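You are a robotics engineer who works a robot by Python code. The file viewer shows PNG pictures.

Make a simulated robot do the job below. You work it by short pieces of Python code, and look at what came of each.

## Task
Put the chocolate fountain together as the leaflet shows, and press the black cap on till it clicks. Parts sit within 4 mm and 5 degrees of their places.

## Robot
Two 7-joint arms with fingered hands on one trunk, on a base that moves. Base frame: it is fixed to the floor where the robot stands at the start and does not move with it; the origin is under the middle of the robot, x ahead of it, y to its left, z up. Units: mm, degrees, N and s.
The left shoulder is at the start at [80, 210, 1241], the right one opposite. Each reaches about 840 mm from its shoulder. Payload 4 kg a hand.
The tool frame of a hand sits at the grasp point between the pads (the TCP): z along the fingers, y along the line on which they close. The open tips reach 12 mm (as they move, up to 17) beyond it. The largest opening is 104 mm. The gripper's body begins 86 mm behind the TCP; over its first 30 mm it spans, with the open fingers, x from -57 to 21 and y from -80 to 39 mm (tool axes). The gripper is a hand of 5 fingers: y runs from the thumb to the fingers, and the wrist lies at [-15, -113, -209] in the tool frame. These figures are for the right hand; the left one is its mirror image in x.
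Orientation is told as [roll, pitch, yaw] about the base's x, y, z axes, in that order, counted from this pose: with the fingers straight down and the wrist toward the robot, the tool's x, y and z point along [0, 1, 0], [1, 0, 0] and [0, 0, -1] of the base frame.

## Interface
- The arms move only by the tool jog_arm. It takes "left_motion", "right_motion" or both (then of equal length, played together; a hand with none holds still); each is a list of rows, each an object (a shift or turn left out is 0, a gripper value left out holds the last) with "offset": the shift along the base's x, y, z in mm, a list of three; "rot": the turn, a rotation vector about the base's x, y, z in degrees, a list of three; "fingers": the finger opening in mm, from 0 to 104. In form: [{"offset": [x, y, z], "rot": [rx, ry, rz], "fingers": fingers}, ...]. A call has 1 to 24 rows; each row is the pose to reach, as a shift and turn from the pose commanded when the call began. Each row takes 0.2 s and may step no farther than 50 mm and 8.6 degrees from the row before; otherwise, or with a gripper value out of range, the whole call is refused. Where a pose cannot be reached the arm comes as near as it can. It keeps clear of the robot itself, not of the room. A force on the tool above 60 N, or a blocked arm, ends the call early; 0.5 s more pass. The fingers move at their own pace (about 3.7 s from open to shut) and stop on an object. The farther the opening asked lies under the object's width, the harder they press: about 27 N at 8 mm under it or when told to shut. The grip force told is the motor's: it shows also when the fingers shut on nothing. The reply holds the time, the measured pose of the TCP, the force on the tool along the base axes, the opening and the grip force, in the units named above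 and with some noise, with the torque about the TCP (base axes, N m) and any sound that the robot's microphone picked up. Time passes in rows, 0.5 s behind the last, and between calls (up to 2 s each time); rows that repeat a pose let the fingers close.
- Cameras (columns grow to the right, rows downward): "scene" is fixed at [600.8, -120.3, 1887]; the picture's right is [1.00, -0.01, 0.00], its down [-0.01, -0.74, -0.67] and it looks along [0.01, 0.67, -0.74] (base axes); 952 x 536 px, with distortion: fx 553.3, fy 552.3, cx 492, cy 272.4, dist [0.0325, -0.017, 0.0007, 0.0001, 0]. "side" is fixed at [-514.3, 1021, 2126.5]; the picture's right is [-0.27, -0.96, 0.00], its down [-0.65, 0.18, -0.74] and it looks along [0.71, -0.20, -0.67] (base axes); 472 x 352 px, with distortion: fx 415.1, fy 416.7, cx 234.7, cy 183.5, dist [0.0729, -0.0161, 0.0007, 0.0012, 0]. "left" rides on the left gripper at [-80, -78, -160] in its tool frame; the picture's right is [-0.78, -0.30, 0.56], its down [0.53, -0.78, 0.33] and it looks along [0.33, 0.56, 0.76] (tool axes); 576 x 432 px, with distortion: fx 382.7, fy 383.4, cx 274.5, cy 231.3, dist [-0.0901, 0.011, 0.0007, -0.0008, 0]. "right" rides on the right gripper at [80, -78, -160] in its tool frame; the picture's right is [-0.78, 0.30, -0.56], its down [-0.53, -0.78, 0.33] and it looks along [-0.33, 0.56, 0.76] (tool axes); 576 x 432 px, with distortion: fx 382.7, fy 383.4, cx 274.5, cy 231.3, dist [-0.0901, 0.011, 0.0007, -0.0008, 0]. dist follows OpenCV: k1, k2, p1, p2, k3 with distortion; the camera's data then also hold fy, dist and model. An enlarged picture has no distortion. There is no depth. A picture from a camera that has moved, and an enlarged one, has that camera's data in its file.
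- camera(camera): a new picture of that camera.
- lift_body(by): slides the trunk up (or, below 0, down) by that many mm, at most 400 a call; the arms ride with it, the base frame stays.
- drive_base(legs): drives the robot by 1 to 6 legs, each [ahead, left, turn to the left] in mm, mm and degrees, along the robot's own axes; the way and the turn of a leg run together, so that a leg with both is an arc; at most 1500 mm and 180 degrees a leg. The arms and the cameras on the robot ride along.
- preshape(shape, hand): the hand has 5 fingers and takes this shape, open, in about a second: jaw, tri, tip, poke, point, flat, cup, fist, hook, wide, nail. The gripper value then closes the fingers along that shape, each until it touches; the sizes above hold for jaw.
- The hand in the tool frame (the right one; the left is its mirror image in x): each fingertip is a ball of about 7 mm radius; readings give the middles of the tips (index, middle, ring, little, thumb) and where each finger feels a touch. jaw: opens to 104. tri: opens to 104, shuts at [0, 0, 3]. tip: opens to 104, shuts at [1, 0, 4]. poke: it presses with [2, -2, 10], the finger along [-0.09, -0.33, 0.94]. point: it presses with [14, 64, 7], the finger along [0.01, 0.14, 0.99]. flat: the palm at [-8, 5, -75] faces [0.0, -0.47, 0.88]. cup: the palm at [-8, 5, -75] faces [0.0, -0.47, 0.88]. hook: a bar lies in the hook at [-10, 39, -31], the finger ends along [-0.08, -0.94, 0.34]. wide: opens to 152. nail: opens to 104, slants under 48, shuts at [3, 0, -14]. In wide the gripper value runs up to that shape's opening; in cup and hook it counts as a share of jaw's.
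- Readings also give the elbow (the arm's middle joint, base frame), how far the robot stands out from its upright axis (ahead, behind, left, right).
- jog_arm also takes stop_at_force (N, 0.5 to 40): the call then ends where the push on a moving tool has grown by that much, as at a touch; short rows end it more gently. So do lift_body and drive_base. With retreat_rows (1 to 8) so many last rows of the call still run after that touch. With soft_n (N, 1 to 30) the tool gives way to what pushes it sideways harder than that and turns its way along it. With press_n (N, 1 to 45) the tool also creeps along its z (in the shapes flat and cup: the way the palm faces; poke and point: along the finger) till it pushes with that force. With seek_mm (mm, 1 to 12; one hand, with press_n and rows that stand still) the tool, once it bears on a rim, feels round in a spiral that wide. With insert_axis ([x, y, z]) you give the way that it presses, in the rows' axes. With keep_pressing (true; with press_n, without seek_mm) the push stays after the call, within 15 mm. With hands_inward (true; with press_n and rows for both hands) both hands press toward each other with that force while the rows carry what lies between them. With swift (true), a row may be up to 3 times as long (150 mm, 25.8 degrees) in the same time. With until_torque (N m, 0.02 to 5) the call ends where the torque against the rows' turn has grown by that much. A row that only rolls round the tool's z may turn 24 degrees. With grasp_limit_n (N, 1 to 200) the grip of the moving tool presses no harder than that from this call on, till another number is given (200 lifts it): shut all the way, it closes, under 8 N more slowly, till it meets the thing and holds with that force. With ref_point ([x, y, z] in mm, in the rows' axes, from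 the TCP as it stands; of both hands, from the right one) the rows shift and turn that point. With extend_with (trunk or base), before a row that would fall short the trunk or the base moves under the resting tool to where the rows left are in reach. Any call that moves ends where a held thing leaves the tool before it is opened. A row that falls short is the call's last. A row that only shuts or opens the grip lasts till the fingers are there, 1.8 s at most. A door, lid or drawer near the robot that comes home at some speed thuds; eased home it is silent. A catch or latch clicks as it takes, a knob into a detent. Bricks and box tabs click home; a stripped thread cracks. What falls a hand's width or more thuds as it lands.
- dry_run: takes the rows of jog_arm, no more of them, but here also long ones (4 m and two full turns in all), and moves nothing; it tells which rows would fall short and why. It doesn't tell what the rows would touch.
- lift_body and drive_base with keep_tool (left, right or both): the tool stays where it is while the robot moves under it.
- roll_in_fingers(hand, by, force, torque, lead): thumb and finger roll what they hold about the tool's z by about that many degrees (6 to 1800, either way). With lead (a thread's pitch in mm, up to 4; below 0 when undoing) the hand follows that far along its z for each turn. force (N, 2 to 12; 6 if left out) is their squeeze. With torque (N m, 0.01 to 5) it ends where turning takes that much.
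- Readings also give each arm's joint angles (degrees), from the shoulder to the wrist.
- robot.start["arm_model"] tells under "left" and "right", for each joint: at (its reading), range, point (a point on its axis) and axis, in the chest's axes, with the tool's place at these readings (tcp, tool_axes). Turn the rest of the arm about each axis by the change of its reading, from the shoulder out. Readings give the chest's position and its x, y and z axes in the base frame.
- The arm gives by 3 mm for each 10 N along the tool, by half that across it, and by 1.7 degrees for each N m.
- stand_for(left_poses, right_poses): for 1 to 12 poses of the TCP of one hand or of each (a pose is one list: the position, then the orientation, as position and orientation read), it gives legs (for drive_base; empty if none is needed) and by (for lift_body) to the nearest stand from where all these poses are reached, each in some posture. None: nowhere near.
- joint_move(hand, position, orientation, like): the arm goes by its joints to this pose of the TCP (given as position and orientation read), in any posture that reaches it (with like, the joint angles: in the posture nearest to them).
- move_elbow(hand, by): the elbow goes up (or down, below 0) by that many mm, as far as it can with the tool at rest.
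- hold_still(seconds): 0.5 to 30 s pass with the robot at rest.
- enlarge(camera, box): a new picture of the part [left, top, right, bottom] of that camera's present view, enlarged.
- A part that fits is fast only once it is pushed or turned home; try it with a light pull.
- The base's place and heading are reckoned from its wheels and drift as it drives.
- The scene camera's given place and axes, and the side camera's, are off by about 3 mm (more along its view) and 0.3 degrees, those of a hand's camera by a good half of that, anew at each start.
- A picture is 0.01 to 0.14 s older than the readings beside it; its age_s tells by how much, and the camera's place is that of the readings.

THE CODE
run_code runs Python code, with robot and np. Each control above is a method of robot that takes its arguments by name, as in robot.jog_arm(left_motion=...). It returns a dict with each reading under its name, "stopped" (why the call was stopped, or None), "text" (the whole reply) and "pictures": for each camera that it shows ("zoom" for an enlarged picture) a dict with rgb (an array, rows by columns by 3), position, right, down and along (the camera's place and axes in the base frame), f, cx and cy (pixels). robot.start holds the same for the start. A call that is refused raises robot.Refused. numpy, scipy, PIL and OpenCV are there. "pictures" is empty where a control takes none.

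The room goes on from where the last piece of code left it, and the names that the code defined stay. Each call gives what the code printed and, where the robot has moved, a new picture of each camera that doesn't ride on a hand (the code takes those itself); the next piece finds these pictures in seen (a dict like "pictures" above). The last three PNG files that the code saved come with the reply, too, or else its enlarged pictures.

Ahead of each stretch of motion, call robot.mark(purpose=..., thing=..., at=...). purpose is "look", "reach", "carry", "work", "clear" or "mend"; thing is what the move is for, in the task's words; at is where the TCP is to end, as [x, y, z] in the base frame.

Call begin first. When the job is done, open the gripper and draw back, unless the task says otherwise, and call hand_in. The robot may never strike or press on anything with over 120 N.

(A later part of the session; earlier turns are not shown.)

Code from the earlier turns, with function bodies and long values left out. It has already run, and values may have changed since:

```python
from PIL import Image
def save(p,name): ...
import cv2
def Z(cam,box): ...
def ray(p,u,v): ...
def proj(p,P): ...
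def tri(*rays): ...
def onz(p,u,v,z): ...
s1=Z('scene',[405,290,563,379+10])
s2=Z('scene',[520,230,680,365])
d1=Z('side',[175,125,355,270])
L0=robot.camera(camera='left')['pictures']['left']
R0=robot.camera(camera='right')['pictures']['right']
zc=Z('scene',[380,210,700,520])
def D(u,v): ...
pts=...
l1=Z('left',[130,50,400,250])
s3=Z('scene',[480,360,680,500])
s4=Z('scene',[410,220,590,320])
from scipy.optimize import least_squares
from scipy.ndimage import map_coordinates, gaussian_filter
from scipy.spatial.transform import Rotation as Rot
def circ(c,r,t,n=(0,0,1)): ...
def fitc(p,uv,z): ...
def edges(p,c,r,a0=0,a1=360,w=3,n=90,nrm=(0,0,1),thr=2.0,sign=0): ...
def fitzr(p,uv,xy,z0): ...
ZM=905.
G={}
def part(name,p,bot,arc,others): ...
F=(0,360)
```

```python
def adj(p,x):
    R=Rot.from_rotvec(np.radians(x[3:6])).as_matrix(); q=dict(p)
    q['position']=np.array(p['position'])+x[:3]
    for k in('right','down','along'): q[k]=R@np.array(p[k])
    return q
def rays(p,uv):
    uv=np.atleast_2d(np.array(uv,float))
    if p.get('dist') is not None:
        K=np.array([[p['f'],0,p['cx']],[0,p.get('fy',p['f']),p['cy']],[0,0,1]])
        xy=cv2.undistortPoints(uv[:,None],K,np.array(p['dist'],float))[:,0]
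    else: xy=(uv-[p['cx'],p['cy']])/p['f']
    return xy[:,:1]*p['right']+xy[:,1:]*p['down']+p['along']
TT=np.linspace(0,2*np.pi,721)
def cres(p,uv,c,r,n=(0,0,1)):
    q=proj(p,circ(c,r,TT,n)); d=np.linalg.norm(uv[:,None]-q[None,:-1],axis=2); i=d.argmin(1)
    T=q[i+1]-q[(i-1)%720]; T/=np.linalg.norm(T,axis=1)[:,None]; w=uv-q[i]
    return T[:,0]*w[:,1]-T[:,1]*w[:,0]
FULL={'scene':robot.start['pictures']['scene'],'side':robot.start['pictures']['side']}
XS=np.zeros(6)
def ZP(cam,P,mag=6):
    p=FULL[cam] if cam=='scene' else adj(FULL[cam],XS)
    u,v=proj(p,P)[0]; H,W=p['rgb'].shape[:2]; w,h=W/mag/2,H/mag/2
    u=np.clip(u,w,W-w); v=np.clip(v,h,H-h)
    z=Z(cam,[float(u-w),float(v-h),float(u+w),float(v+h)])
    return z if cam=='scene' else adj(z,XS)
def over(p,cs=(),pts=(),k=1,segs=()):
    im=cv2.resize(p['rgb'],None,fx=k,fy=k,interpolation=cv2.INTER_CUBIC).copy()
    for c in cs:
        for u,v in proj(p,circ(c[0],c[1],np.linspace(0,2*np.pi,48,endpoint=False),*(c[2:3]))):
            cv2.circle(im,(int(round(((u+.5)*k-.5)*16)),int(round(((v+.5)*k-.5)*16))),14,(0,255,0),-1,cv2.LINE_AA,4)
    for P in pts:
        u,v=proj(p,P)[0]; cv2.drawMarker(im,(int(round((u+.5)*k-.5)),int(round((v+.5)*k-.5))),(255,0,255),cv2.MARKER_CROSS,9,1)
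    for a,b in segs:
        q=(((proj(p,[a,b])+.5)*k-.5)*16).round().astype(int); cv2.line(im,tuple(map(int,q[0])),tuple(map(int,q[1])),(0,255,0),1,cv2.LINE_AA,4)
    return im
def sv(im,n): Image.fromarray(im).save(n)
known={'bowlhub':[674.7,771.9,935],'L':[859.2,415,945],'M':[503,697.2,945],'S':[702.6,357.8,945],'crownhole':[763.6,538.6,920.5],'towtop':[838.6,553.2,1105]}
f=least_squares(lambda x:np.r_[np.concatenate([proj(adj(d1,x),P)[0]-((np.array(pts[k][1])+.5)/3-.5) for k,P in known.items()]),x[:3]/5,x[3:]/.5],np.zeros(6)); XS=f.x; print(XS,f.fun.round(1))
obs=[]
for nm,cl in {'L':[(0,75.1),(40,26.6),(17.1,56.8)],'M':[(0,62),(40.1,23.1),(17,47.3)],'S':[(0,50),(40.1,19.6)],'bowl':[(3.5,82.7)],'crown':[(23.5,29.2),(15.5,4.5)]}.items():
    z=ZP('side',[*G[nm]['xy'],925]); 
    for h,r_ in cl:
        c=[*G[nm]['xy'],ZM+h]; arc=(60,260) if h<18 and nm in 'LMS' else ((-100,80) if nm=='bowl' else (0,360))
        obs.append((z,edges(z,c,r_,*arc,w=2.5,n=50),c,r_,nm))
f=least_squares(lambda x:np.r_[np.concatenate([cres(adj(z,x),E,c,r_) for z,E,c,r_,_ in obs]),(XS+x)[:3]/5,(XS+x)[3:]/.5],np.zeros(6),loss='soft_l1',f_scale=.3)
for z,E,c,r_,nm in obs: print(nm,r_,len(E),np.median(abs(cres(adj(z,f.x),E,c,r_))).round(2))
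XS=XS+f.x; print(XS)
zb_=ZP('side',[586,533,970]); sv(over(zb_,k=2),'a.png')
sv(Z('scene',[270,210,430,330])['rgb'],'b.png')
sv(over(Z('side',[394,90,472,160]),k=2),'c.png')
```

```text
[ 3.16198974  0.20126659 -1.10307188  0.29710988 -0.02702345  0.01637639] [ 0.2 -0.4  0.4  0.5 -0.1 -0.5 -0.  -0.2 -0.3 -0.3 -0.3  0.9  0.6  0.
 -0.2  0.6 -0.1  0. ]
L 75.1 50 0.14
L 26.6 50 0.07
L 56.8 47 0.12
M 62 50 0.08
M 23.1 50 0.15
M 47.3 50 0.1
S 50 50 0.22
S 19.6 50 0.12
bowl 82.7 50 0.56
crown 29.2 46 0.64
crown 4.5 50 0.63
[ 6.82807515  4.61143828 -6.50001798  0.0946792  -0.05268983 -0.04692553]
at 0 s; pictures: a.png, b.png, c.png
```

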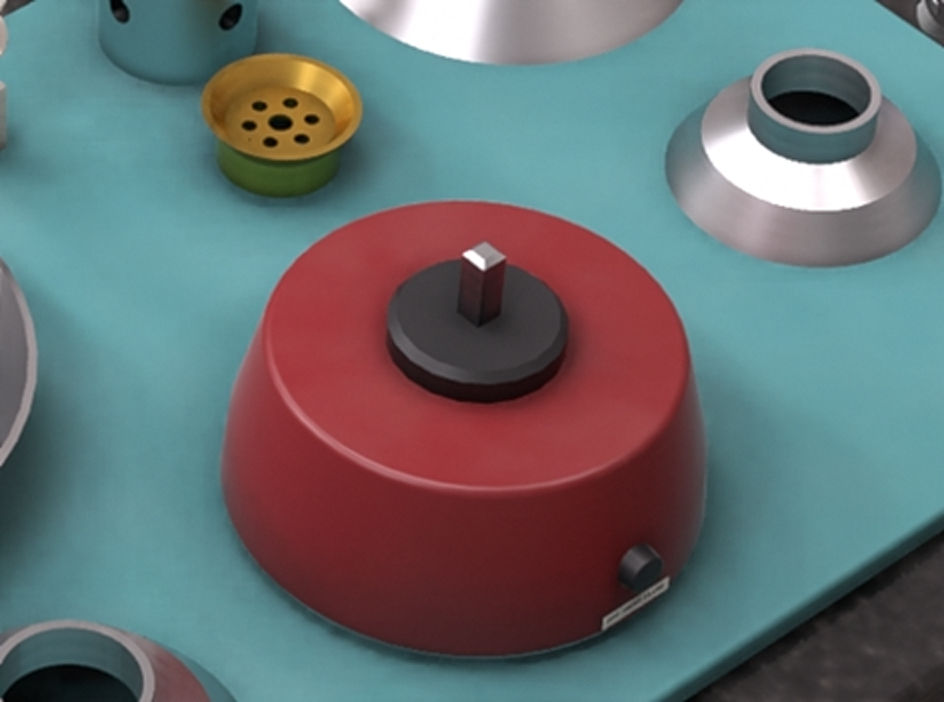

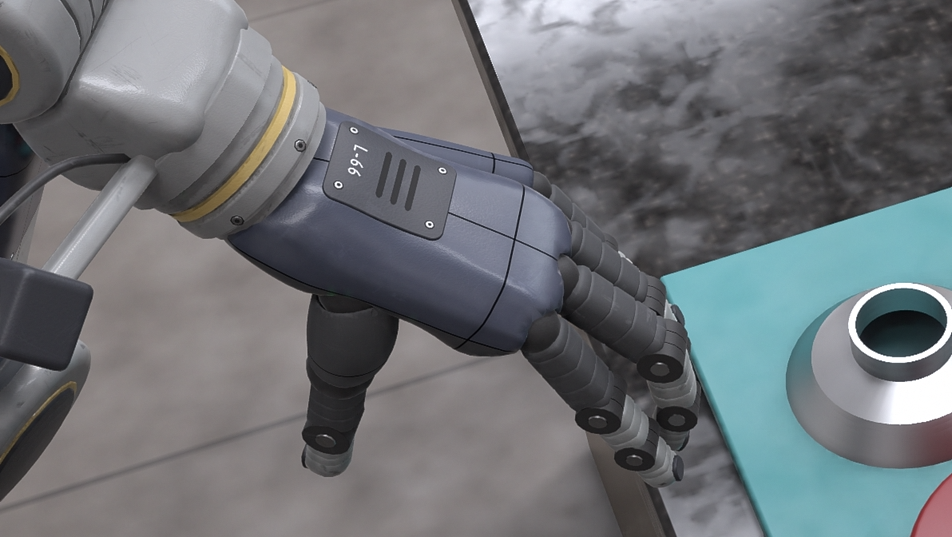

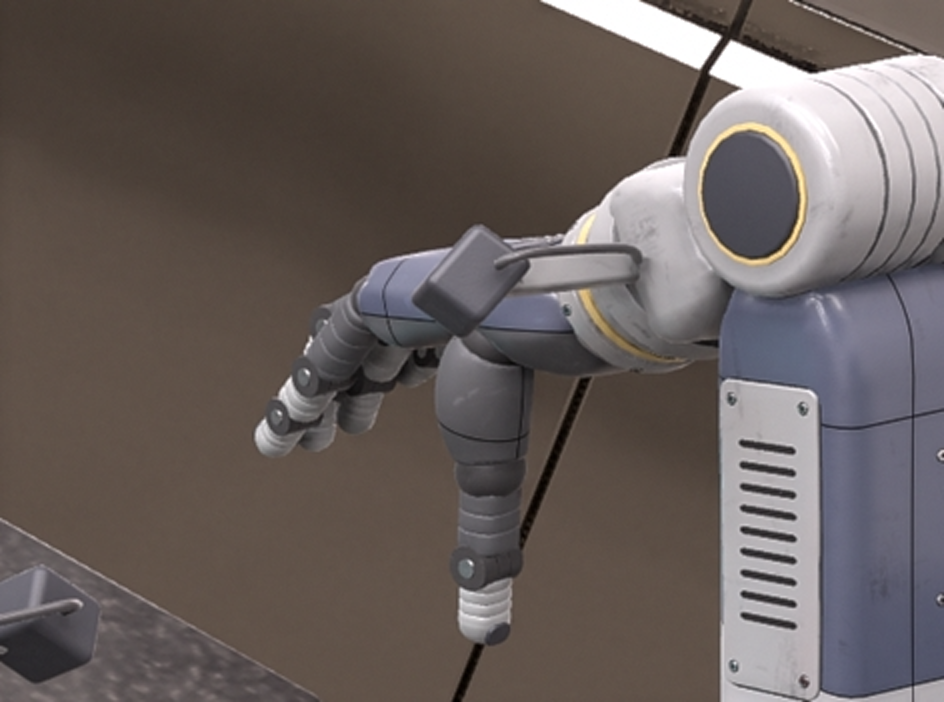

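```python
def fit2(views,c,r_,arcs=None,w=3,free_n=False,fix_r=False,n0=(0,0),its=3,verbose=True):
    x=np.r_[c,r_,n0].astype(float)
    for it in range(its):
        Es=[edges(p,x[:3],x[3],*(arcs[i] if arcs else (0,360)),w=w if it==0 else min(w,2),n=60,nrm=(x[4],x[5],1)) for i,p in enumerate(views)]
        def res(x): return np.r_[np.concatenate([cres(p,E,x[:3],x[3],(x[4],x[5],1)) for p,E in zip(views,Es) if len(E)]),(x[3]-r_)*(100 if fix_r else 0),(x[4:]-n0)*(1 if free_n else 1e4)]
        f=least_squares(res,x,loss='soft_l1',f_scale=.3,x_scale=[1,1,1,1,.02,.02]); x=f.x
    if verbose: print(x[:4].round(2),'tilt',np.degrees(x[4:]).round(1),[len(E) for E in Es],'res',np.median(abs(f.fun)).round(2))
    return x
def crop(p,P,w,h,k):
    u,v=proj(p,P)[0]; x0=int(round(u-w/2)); y0=int(round(v-h/2)); q=dict(p)
    M=np.array([[k,0,(-x0+.5)*k-.5],[0,k,(-y0+.5)*k-.5]],float)
    q['rgb']=cv2.warpAffine(p['rgb'],M,(int(w*k),int(h*k)),flags=cv2.INTER_CUBIC); q['f']=p['f']*k
    if 'fy' in p: q['fy']=p['fy']*k
    q['cx']=(p['cx']-x0+.5)*k-.5; q['cy']=(p['cy']-y0+.5)*k-.5
    return q
sb=ZP('scene',[586,533,970])
print('shaft top',tri(ray(s1,462.5,171.5),ray(zb_,484/2-.25,252/2-.25)))
A=crop(sb,[586,533,1000],100,100,6); B=crop(zb_,[586,533,1000],60,60,10)
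sv(np.hstack([A['rgb'],B['rgb']]),'a.png')
sa=ZP('scene',[800,645,1000]); da=ZP('side',[800,645,1010])
A2=crop(sa,[800,645,920],120,120,5); B2=crop(da,[800,645,920],60,60,10)
sv(np.hstack([A2['rgb'],B2['rgb']]),'b.png')
A3=crop(sa,[800,645,1105],150,150,4); B3=crop(da,[800,645,1105],75,75,8)
sv(np.hstack([A3['rgb'],B3['rgb']]),'c.png')
V=[ZP('scene',[763.6,538.6,925]),ZP('side',[763.6,538.6,925])]
fit2(V,[763.6,538.6,928.5],29.2); fit2(V,[763.6,538.6,920.5],4.5); fit2(V,[763.6,538.6,905],23.4,[(215,305),(110,210)])
V=[ZP('scene',[674.7,771.9,925]),ZP('side',[674.7,771.9,925])]
fit2(V,[674.7,771.9,947.4],110.2); fit2(V,[674.7,771.9,908.5],82.7,[(0,180),(-100,80)]); fit2(V,[674.7,771.9,935],31.5,[(180,360),(80,260)]); fit2(V,[674.7,771.9,908.5],35,[(200,340),(100,240)])
V=[ZP('scene',[838.6,553.2,1020]),ZP('side',[838.6,553.2,1020])]
fit2(V,[838.6,553.2,1105.3],14.8);fit2(V,[838.6,553.2,1105.3],18.2);
```

```text
shaft top (array([ 585.68904973,  533.00603066, 1014.83330294]), [0.06907544123707947, 0.0690754412370633])
[763.55 538.22 929.14  29.14] tilt [-0. -0.] [60, 58] res 0.08
[763.54 538.2  921.19   4.55] tilt [ 0. -0.] [60, 60] res 0.14
[763.6  538.2  905.03  23.03] tilt [ 0. -0.] [60, 60] res 0.11
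[674.8  772.21 947.08 110.23] tilt [-0. -0.] [60, 60] res 0.14
[674.88 772.32 907.97  82.72] tilt [ 0. -0.] [60, 60] res 0.12
[674.81 772.15 935.14  32.03] tilt [-0. -0.] [60, 55] res 0.07
[674.82 772.26 907.74  34.88] tilt [-0.  0.] [58, 34] res 0.23
[ 838.41  553.11 1105.51   14.84] tilt [ 0. -0.] [60, 60] res 0.11
[ 838.93  554.67 1103.62   18.09] tilt [ 0. -0.] [59, 50] res 0.27
at 0 s; pictures: a.png, b.png, c.png
```

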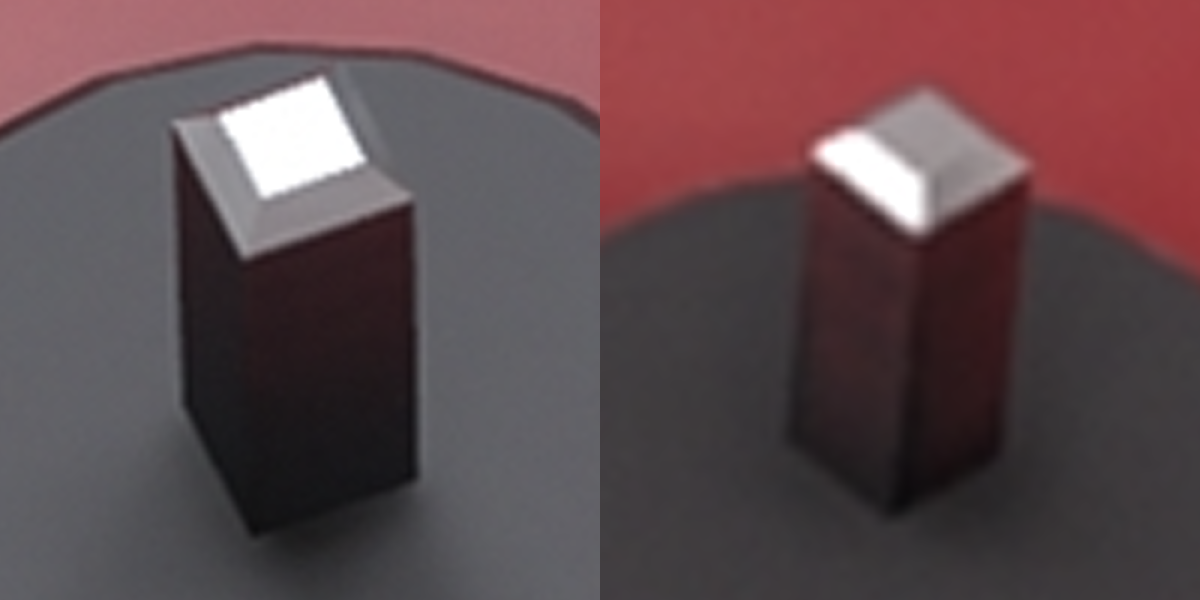

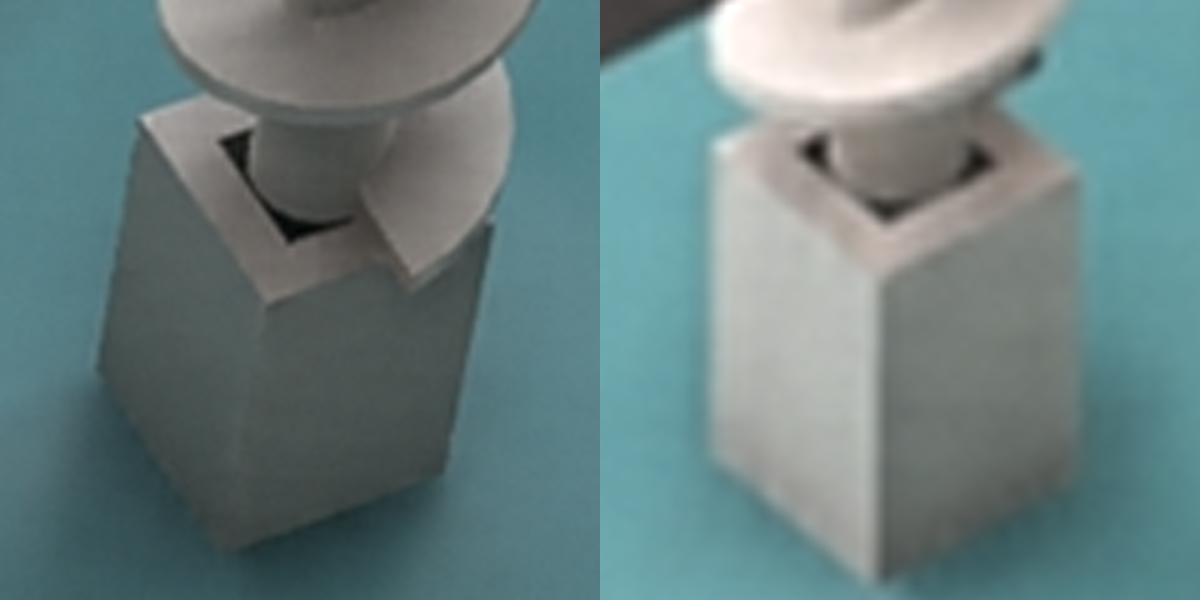

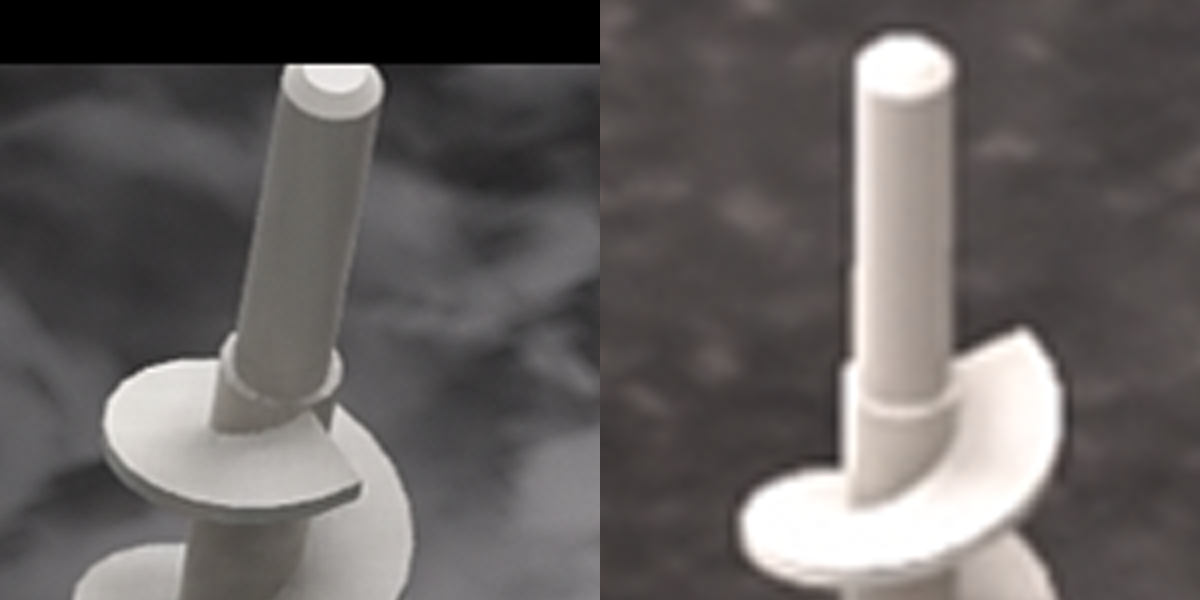

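```python
def sq(x,y,a,yaw,z,k):
    t=np.radians(yaw+45+90*k); return np.array([x+a/2**.5*np.cos(t),y+a/2**.5*np.sin(t),z])
# corners k: 0 at yaw+45 (far), 1 (yaw+135), 2 (yaw+225), 3
ob=[(A,1,1,(173,124)),(A,2,1,(246,260)),(A,3,1,(413,197)),(A,1,0,(184,405)),(A,2,0,(255,537)),(A,3,0,(418,477)),
    (B,0,1,(210,155)),(B,1,1,(320,238)),(B,2,1,(432,167)),(B,0,0,(188,440)),(B,1,0,(292,520)),(B,2,0,(402,452))]
f=least_squares(lambda q:np.concatenate([proj(p,sq(q[0],q[1],q[2],q[3],q[4+l],k))[0]-uv for p,k,l,uv in ob]),[586,533,10,23,985,1012]); print('shaft',f.x.round(2),abs(f.fun).max())
SH=f.x
ob=[(A2,1,1,(139,120)),(A2,2,1,(268,305)),(A2,3,1,(494,221)),(A2,1,0,(97,372)),(A2,2,0,(224,553)),(A2,3,0,(444,472)),
    (B2,0,1,(113,150)),(B2,1,1,(281,277)),(B2,2,1,(481,168)),(B2,0,0,(111,455)),(B2,1,0,(277,587)),(B2,2,0,(478,472))]
f=least_squares(lambda q:np.concatenate([proj(p,sq(q[0],q[1],q[2],q[3],q[4+l],k))[0]-uv for p,k,l,uv in ob]),[800,645,18,23,905,935]); print('socket',f.x.round(2),abs(f.fun).max())
AU=f.x
print('inner',np.linalg.norm(onz(A2,219,141,AU[5])-onz(A2,290,244,AU[5])))
print('pin top',tri(ray(A3,335,70),ray(B3,305,58)),'pin foot',tri(ray(A3,281,363),ray(B3,301,378)))
print('pin dia',np.linalg.norm(onz(A3,281,85,1128)-onz(A3,385,88,1128)),'flight',np.linalg.norm(onz(A2,160,0,950)-onz(A2,540,0,950)))
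V=[sb,zb_]
fit2(V,[585.7,533,987],27,[(200,340),(100,240)]);fit2(V,[585.7,533,975],30,[(200,340),(100,240)]);
# tower overlay
V=[ZP('scene',[838.6,553.2,1020]),ZP('side',[838.6,553.2,1010])]
cs=[([838.5,553.1,ZM+h],r_) for h,r_ in[(0,30),(64,29),(112,25.5),(157,22),(200,18.5)]]
sv(np.hstack([over(crop(V[0],[838.6,553.2,1015],300,520,2),cs),over(crop(V[1],[838.6,553.2,1005],150,260,4),cs)]),'a.png')
# counter edge
p=FULL['scene']
print([onz(p,*uv,897).round() for uv in [(316,129),(470,530)]])
```

```text
shaft [ 585.86  532.79    9.97   24.    987.3  1012.97] 3.587891592615051
socket [799.46 645.52  18.95  24.15 905.03 934.8 ] 3.531271413346815
inner 10.574324453767009
pin top (array([ 799.20987354,  645.51989814, 1131.32851996]), [0.13134611331404203, 0.13134611331376453]) pin foot (array([ 799.36746963,  645.52275708, 1097.56472236]), [0.07891237523458867, 0.07891237523494035])
pin dia 8.411117738056209 flight 27.7518072478721
[585.83 532.7  987.23  26.86] tilt [0. 0.] [60, 59] res 0.14
[585.86 532.7  975.16  29.78] tilt [ 0. -0.] [60, 60] res 0.17
[array([  64., 1375.,  897.]), array([566., 184., 897.])]
at 0 s; pictures: a.png
```

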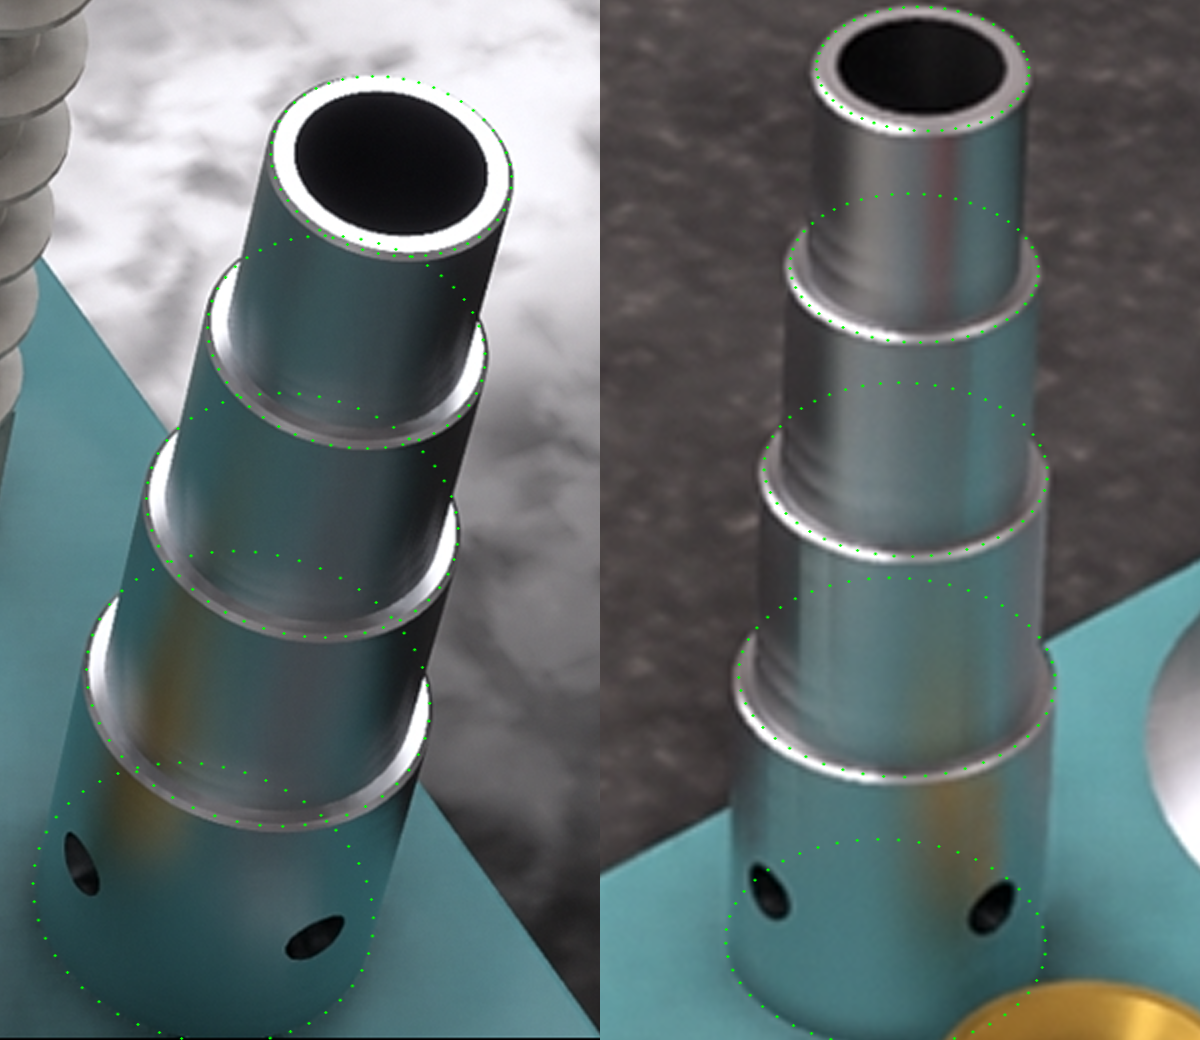

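```python
R00=np.array([[0,1,0],[1,0,0],[0,0,-1.]]).T
def Rm(o): return Rot.from_euler('xyz',o,degrees=True).as_matrix()@R00
def Ori(R): return Rot.from_matrix(R@R00.T).as_euler('xyz',degrees=True)
AM=robot.start['arm_model']
def fk(h,q):
    m=AM[h]; R=np.eye(3); t=np.zeros(3); P=[]
    for i in range(7):
        p=np.array(m['point'][i]); a=np.array(m['axis'][i]); P.append(R@p+t)
        Ri=Rot.from_rotvec(a*np.radians(q[i]-m['at'][i])).as_matrix()
        t=t+R@(p-Ri@p); R=R@Ri
    return R@np.array(m['tcp'])+t, R@np.array(m['tool_axes']).T, np.array(P)
def ik(h,P,R,chest,Rc,q0=None):
    m=AM[h]; rg=np.array(m['range']); Pc=Rc.T@(np.array(P)-chest); Rr=Rc.T@R
    mid=rg.mean(1); half=(rg[:,1]-rg[:,0])/2
    q0=np.clip(m['at'] if q0 is None else q0,rg[:,0]+1,rg[:,1]-1)
    def res(q):
        p,r_,_=fk(h,q); return np.r_[p-Pc,200*Rot.from_matrix(r_@Rr.T).as_rotvec(),1.0*((q-mid)/half)**3]
    f=least_squares(res,q0,bounds=(rg[:,0],rg[:,1]),max_nfev=60)
    return f.x,np.linalg.norm(f.fun[:6])
BX=np.array([585.85,532.75]); HD=23.
U=np.array([np.cos(np.radians(HD)),np.sin(np.radians(HD))]); Vv=np.array([-U[1],U[0]])
XY={'bowl':np.array([674.8,772.2]),'auger':np.array([799.35,645.5]),'tower':np.array([838.5,553.1]),'L':np.array([859.2,415.]),'M':np.array([503,697.2]),'S':np.array([702.6,357.8]),'crown':np.array([763.55,538.2]),'cap':np.array([623.1,265.5])}
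print('edge u',(np.array([566,184])-BX)@U,(np.array([64,1375])-BX)@U)
LP={'bowl':[*XY['bowl'],932,0,0,10],'bowlP':[*BX,1002,0,0,10],'aug':[*XY['auger'],1120,0,0,5],'augP':[*BX,1250,0,0,5],'M':[*XY['M'],942,-45,0,35],'Mhi':[*BX,1270,-45,0,35],'MP':[*BX,1112,-45,0,35]}
RP={'tow':[*XY['tower'],1090,0,0,40],'towhi':[*BX,1415,0,0,40],'towP':[*BX,1172,0,0,40],'L':[*XY['L'],942,45,0,0],'Lhi':[*BX,1270,45,0,0],'LP':[*BX,1064,45,0,0],'S':[*XY['S'],946,0,0,40],'crown':[*XY['crown'],930,0,0,40],'cap':[*XY['cap'],925,0,0,40],'capP':[*BX,1250,0,0,40]}
def evalstand(u,v,lift,hd=HD):
    c=np.r_[BX+u*U+v*Vv,1241+lift]; Rc=Rot.from_euler('z',hd,degrees=True).as_matrix()
    print('stand',u,v,lift,c.round())
    for h,PP in(('left',LP),('right',RP)):
        for k,p in PP.items():
            q,e=ik(h,p[:3],Rm(p[3:]),c,Rc); print('  ',h,k,q.round(),round(e,1),'elbow z',round(fk(h,q)[2][3][2]+c[2]))
evalstand(-470,-20,120)
print(robot.stand_for(left_poses=[list(map(float,p)) for p in LP.values()],right_poses=[list(map(float,p)) for p in RP.values()])['text'])
```

```text
edge u -154.5395024016652 -151.2721648040652
stand -470 -20 120 [ 161.  331. 1361.]
   left bowl [ 28.  44. -50.  55.  34. -51.  -2.] 0.0 elbow z 1137
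   left bowlP [ 29.  38. -80. 100.  12. -78.  46.] 0.0 elbow z 1124
   left aug [  7.  76. -64.  43.  52. -61.  15.] 0.0 elbow z 1283
   left augP [ 27.  95. -73. 105.  68. -86.  59.] 0.0 elbow z 1385
   left M [ 13.  -2.  15.  92.  52. -64. -13.] 0.0 elbow z 1063
   left Mhi [ 41.  71. -66. 121.  49. -76.  97.] 0.0 elbow z 1255
   left MP [ 37.  12. -55. 117.  19. -68.  53.] 0.0 elbow z 1066
   right tow [-28.  69.  52.  43. -34. -64. -24.] 0.0 elbow z 1244
   right towhi [-72. 106.  51.  80. -82. -99. -27.] 0.0 elbow z 1434
   right towP [-73.  59.  55. 103. -45. -92. -22.] 0.0 elbow z 1197
   right L [-11.  37.  48.  52.  25. -48. -11.] 0.0 elbow z 1114
   right Lhi [-70.  53.  47. 120. -32. -94.  33.] 0.0 elbow z 1170
   right LP [-25.   3.  -5. 111.  -9. -59.  70.] 0.0 elbow z 1060
   right S [-37.  17.  50.  92.   6. -71. -33.] 0.0 elbow z 1070
   right crown [-28.  40.  28.  53. -10. -54. -13.] 0.0 elbow z 1121
   right cap [-32. -12.  44. 107.  26. -66. -29.] 0.0 elbow z 1070
   right capP [-71.  73.  51. 100. -56. -98. -26.] 0.0 elbow z 1264
legs: [[225.0, 300.0, 0.0], [0.0, 0.0, 15.0]]
by: 100.0
at 0 s; pictures: scene, side
```

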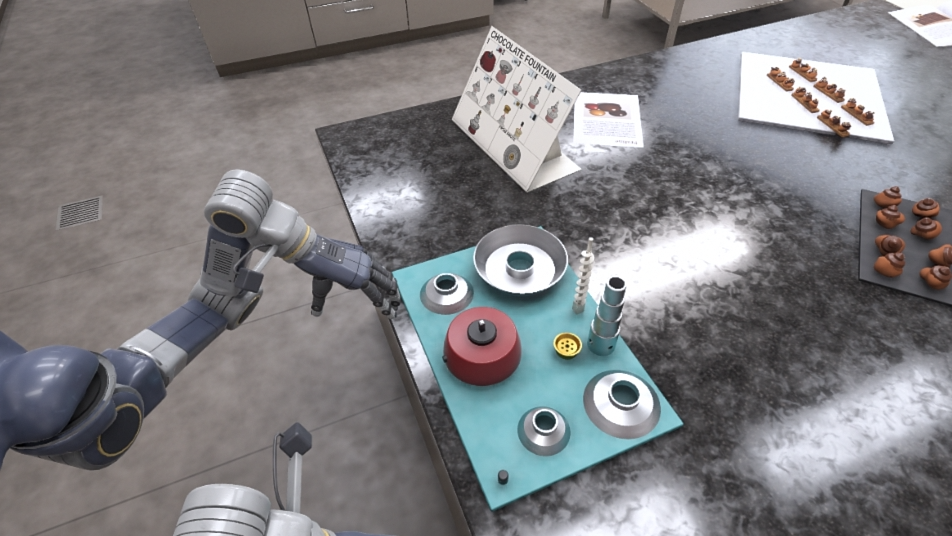

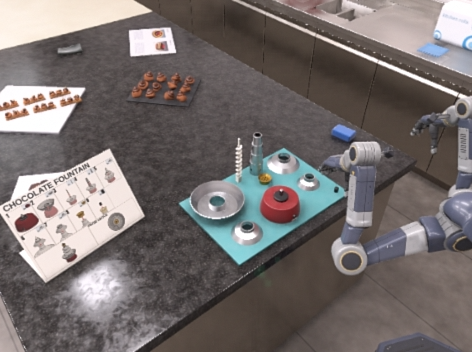

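```python
ST=dict(robot.start)
def upd(r,show=None):
    global ST
    ST.update({k:v for k,v in r.items() if k!='pictures'})
    if show=='all': print(r['text'])
    elif show:
        keep=[l for l in r['text'].split('\n') if not l.startswith(('chest','stands','trunk','robot x','right_' if show=='left' else 'left_'))]
        print('\n'.join(keep))
    return r
robot.mark(purpose='reach',thing='bowl of the chocolate fountain',at=[675,772,935])
upd(robot.lift_body(by=120))
r=upd(robot.drive_base(legs=[[228,294,23.2]]),'all')
```

```text
time: 5.0
left_position: [354.8, 863.3, 1321.6]
left_orientation: [-0.2, 0.2, 22.6]
left_wrist_force: [0.1, -0.8, 0.5]
left_torque: [-0.01, 0.03, -0.01]
left_finger_gap: 103.6
left_grip_force: 0.0
left_shape: jaw
left_fingertips: [[-5.9, 58.2, 3.1], [10.5, 58.9, 4.4], [28.1, 59.8, 0.3], [43.4, 57.1, -18.7], [-0.5, -58.5, 1.8]]
left_joint angles: [76.4, 75.2, -29.5, 104.8, 74.7, -115.4, 9.2]
left_elbow: [99.8, 834.6, 1267.2]
right_position: [605.6, 551.1, 1330.1]
right_orientation: [-0.2, 0.1, 22.7]
right_wrist_force: [-0.2, -1.0, -1.0]
right_torque: [0.0, 0.01, 0.0]
right_finger_gap: 103.8
right_grip_force: 0.0
right_shape: jaw
right_fingertips: [[6.4, 58.3, 2.6], [-11.4, 59.5, 4.6], [-27.5, 58.1, 0.3], [-42.5, 56.6, -18.9], [0.1, -59.1, 1.9]]
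right_joint angles: [-52.4, 75.7, 20.7, 85.9, -49.6, -115.4, 1.4]
right_elbow: [384.6, 446.1, 1269.9]
trunk travel left (down, up): [-737.0, 103.0]
robot x, y, heading: [165.4, 331.3, 22.4]
stands out: [570.0, 270.0, 556.0, 297.0]
chest position: [164.6, 336.4, 1361.7]
chest axes: [[0.9224, 0.3863, -0.0026], [-0.3863, 0.9224, -0.0027], [0.0013, 0.0035, 1.0]]
at 5 s; pictures: scene, side
```

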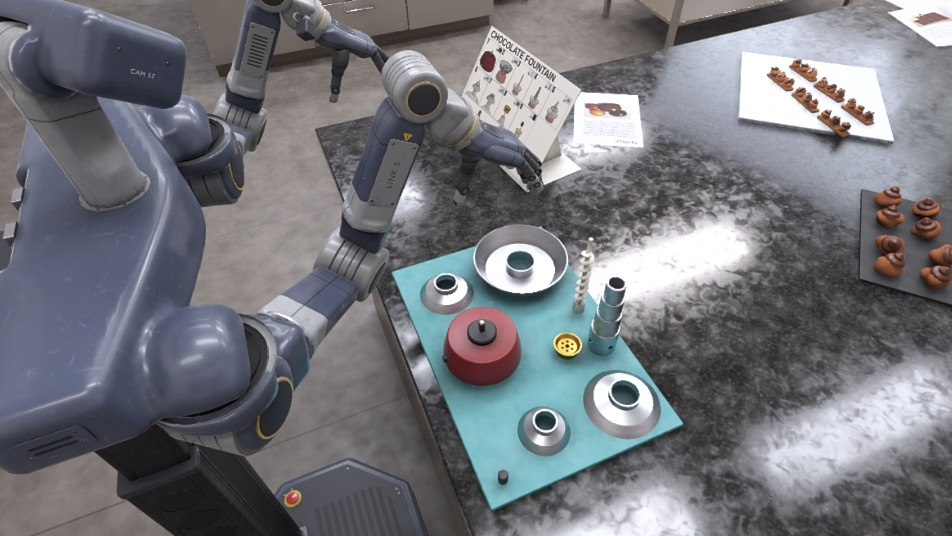

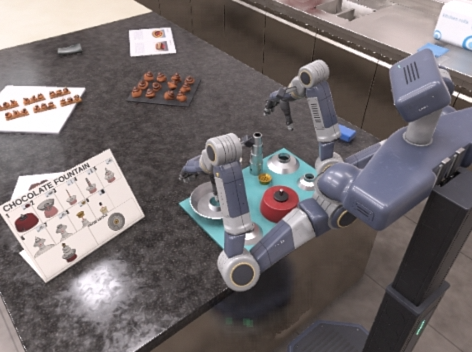

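```python
def HC(h): 
    r=robot.camera(camera=h); p=r['pictures'][h]; return p
CIR={'L':[(0,75.05),(40,26.55),(40,30.05),(17.1,56.8)],'M':[(0,62),(40,23.05),(40,26.5),(17,47.3)],'S':[(0,50),(40,19.55),(40,23.05),(17.1,38.6)],'bowl':[(3,82.7),(42.1,110.2),(30.1,32)],'crown':[(24.1,29.1),(16.1,4.55)],'tower':[(200.4,14.85)]}
def allc(names): return [([*XY[n],ZM+h],r_) for n in names for h,r_ in CIR[n]]
L1=HC('left');R1=HC('right')
print(robot.camera(camera='left')['text'])
sv(over(L1,allc(CIR),[[*BX,1015]],k=2),'a.png'); sv(over(R1,allc(CIR),[[*BX,1015]],k=2),'b.png')
```

```text
taken
at 5 s; pictures: a.png, b.png
```

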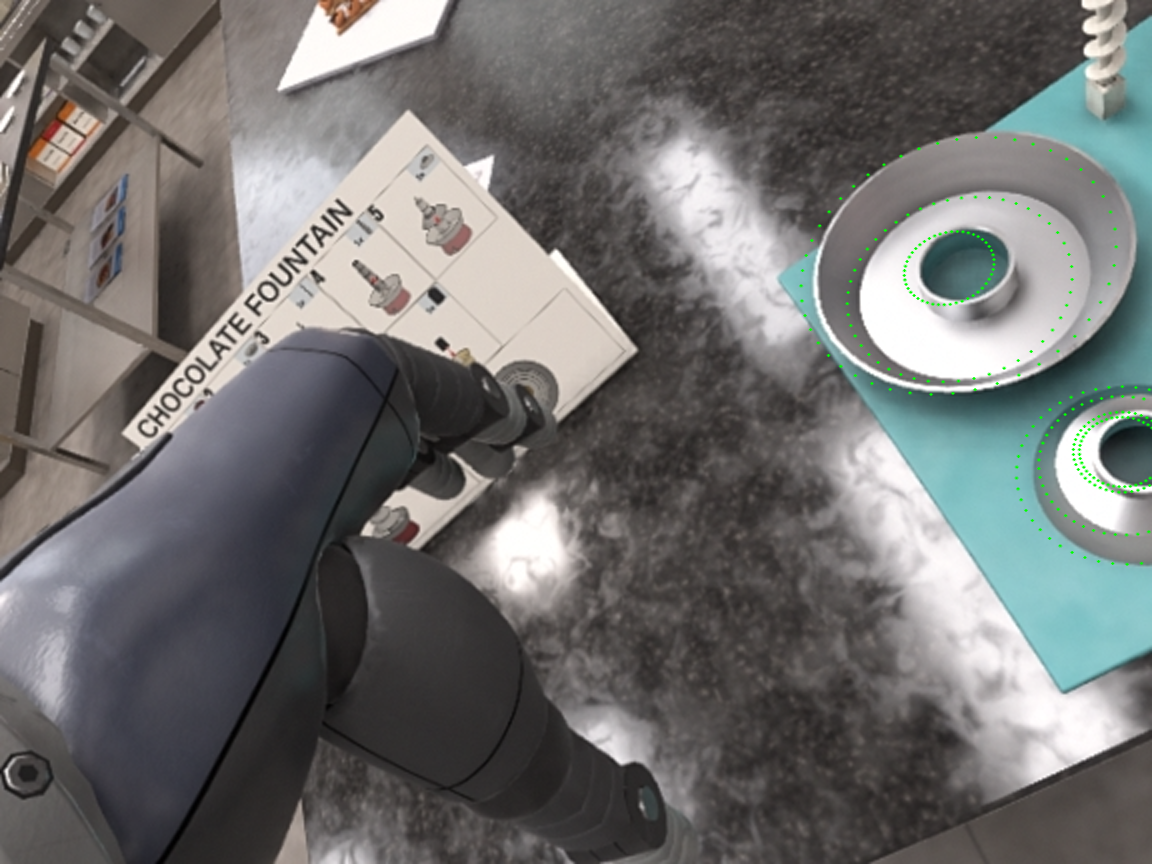

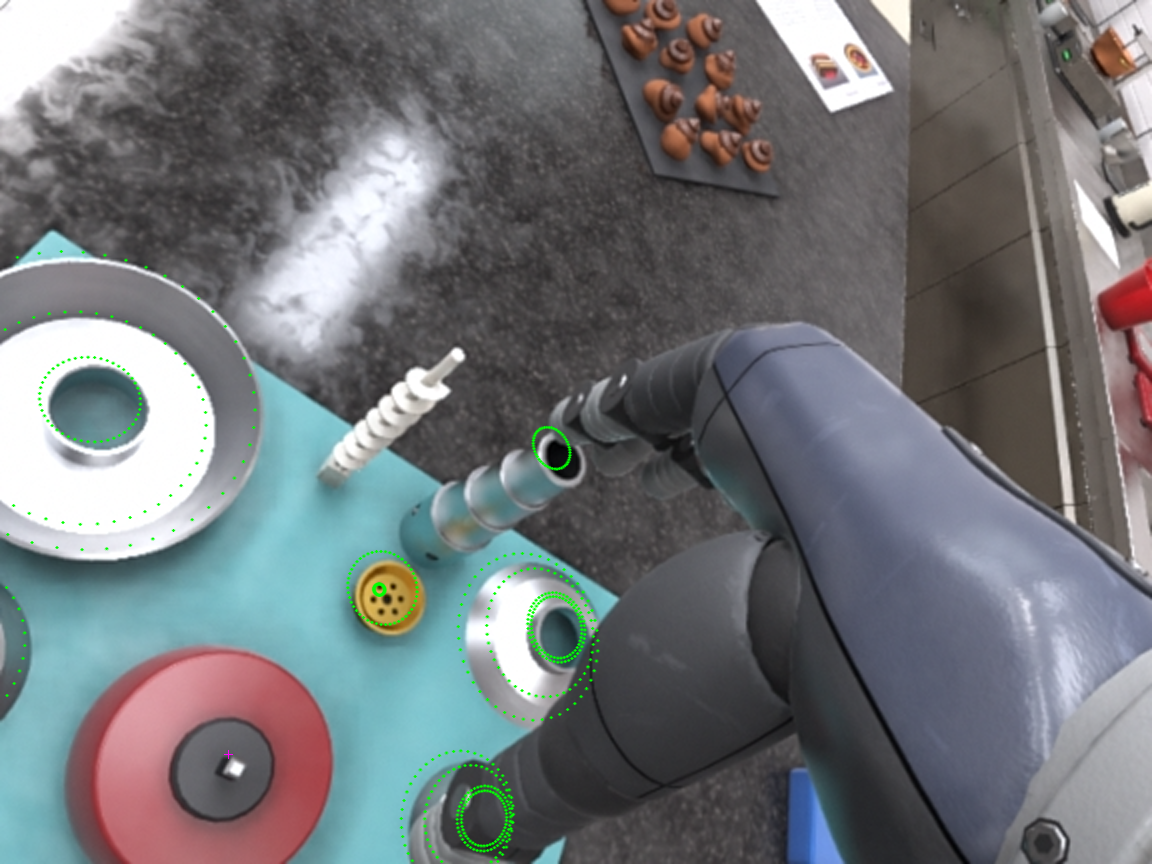

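```python
def ZH(h,p,P,mag=3):
    u,v=proj(p,P)[0]; H,W=432,576; w,hh=W/mag/2,H/mag/2
    u=np.clip(u,w,W-w); v=np.clip(v,hh,H-hh)
    return Z(h,[float(u-w),float(v-hh),float(u+w),float(v+hh)])
def pnp(h,p,items,x0,w=5):
    # items: (centre, r, arc) ; returns correction of this camera in the scene frame
    x=np.array(x0,float); zs=[]
    for c,r_,arc in items:
        d=np.linalg.norm(np.array(c)-p['position']); mag=float(np.clip(432/(2.6*r_*383/d),1.2,4))
        zs.append(ZH(h,adj(p,x),c,mag))
    for ww in (w,2.5,2):
        ob=[(z,edges(adj(z,x),c,r_,*arc,w=ww,n=40),c,r_) for z,(c,r_,arc) in zip(zs,items)]; ob=[o for o in ob if len(o[1])>3]
        f=least_squares(lambda y:np.r_[np.concatenate([cres(adj(z,y),E,c,r_) for z,E,c,r_ in ob]),(y[3:]-x0[3:])/.3],x,loss='cauchy',f_scale=.5); x=f.x
    print(h,x.round(2),[(len(E),round(float(np.median(abs(cres(adj(z,x),E,c,r_)))),2)) for z,E,c,r_ in ob])
    return x,ob
def it(n,i,arc=(0,360)): return ([*XY[n],ZM+CIR[n][i][0]],CIR[n][i][1],arc)
def ptfit(p,prs):
    f=least_squares(lambda x:np.r_[np.concatenate([proj(adj(p,x),P)[0]-(np.array(uv)/2-.25) for P,uv in prs]),x[3:]/.3],np.zeros(6)); print(f.x.round(2),abs(f.fun).max().round(2)); return f.x
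x=ptfit(R1,[([*BX,1015],(234,768)),([*XY['crown'],921],(387,599)),([*XY['auger'],1131.3],(459,355)),([*XY['bowl'],935],(95,407)),([*XY['L'],945],(561,632))])
xr,obr=pnp('right',R1,[it('bowl',2),it('bowl',0,(-150,30)),it('crown',0),it('crown',1),it('tower',0,(60,260)),it('L',0,(60,200)),it('L',1,(40,200)),([*BX,987.2],26.9,(0,360))],x)
x=ptfit(L1,[([*XY['bowl'],935],(964,265)),([*XY['M'],945],(1137,450)),([*XY['auger'],920],(1106,97))])
xl,obl=pnp('left',L1,[it('bowl',2),it('bowl',0,(-100,80)),it('bowl',1),it('M',0,(60,200)),it('M',1,(40,200))],x)
print([HC('left')['position'] for i in range(3)])
```

```text
[ 1.91e+00  1.09e+01 -3.53e+00 -2.80e-01 -1.00e-02  2.00e-02] 1.48
right [ 1.84  8.07 -4.46  0.02  0.05  0.45] [(40, 0.15), (40, 0.14), (40, 0.1), (40, 0.14), (38, 0.23), (40, 0.1), (40, 0.08), (40, 0.2)]
[0.33 8.55 2.93 0.05 0.03 0.36] 1.2
left [ 3.59  8.48 -3.54  0.06  0.05  0.42] [(40, 0.18), (40, 0.1), (40, 0.11), (33, 0.12), (36, 0.11)]
[array([ 314. ,  760.4, 1482.7]), array([ 314. ,  760.4, 1482.7]), array([ 314. ,  760.4, 1482.7])]
at 5 s; pictures: 065_zoom.png, 066_zoom.png, 067_zoom.png
```

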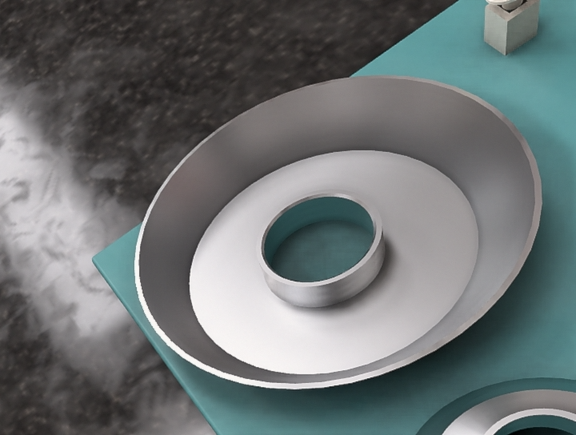

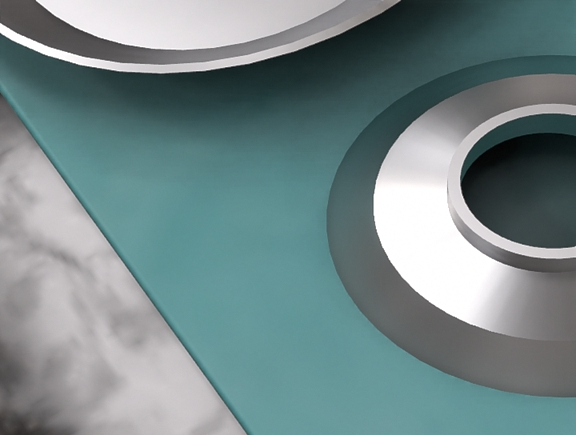

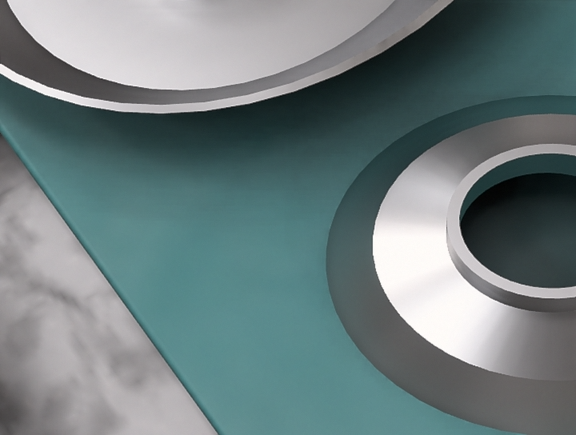

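```python
TC=np.array([586,533,1100.]); TX=np.array([3.8,9.6,-4.0,0,0,0.43])
def TR(): return Rot.from_rotvec(np.radians(TX[3:])).as_matrix()
def toS(P): return (np.array(P,float)-TC)@TR().T+TC+TX[:3]
def toB(P): return (np.array(P,float)-TC-TX[:3])@TR()+TC
def pose(h): return toS(ST[h+'_position']), TR()@Rm(ST[h+'_orientation'])
def tips(h):
    P,R=pose(h); return P+np.array(ST[h+'_fingertips'])@R.T
def balls(p,T,r_=7): return [(t,r_,t-p['position']) for t in T]
def tipview(h,idx=(0,4),w=150):
    T=tips(h); rows=[]
    for i in idx:
        a=crop(ZP('scene',T[i]),T[i],w*1.6,w*1.6,2); b=crop(ZP('side',T[i]),T[i],w*.8,w*.8,4)
        rows.append(np.hstack([over(a,balls(a,T)),over(b,balls(b,T))]))
    return np.vstack(rows)
sv(tipview('right'),'a.png'); sv(tipview('left'),'b.png')
```

```text
at 5 s; pictures: a.png, b.png
```

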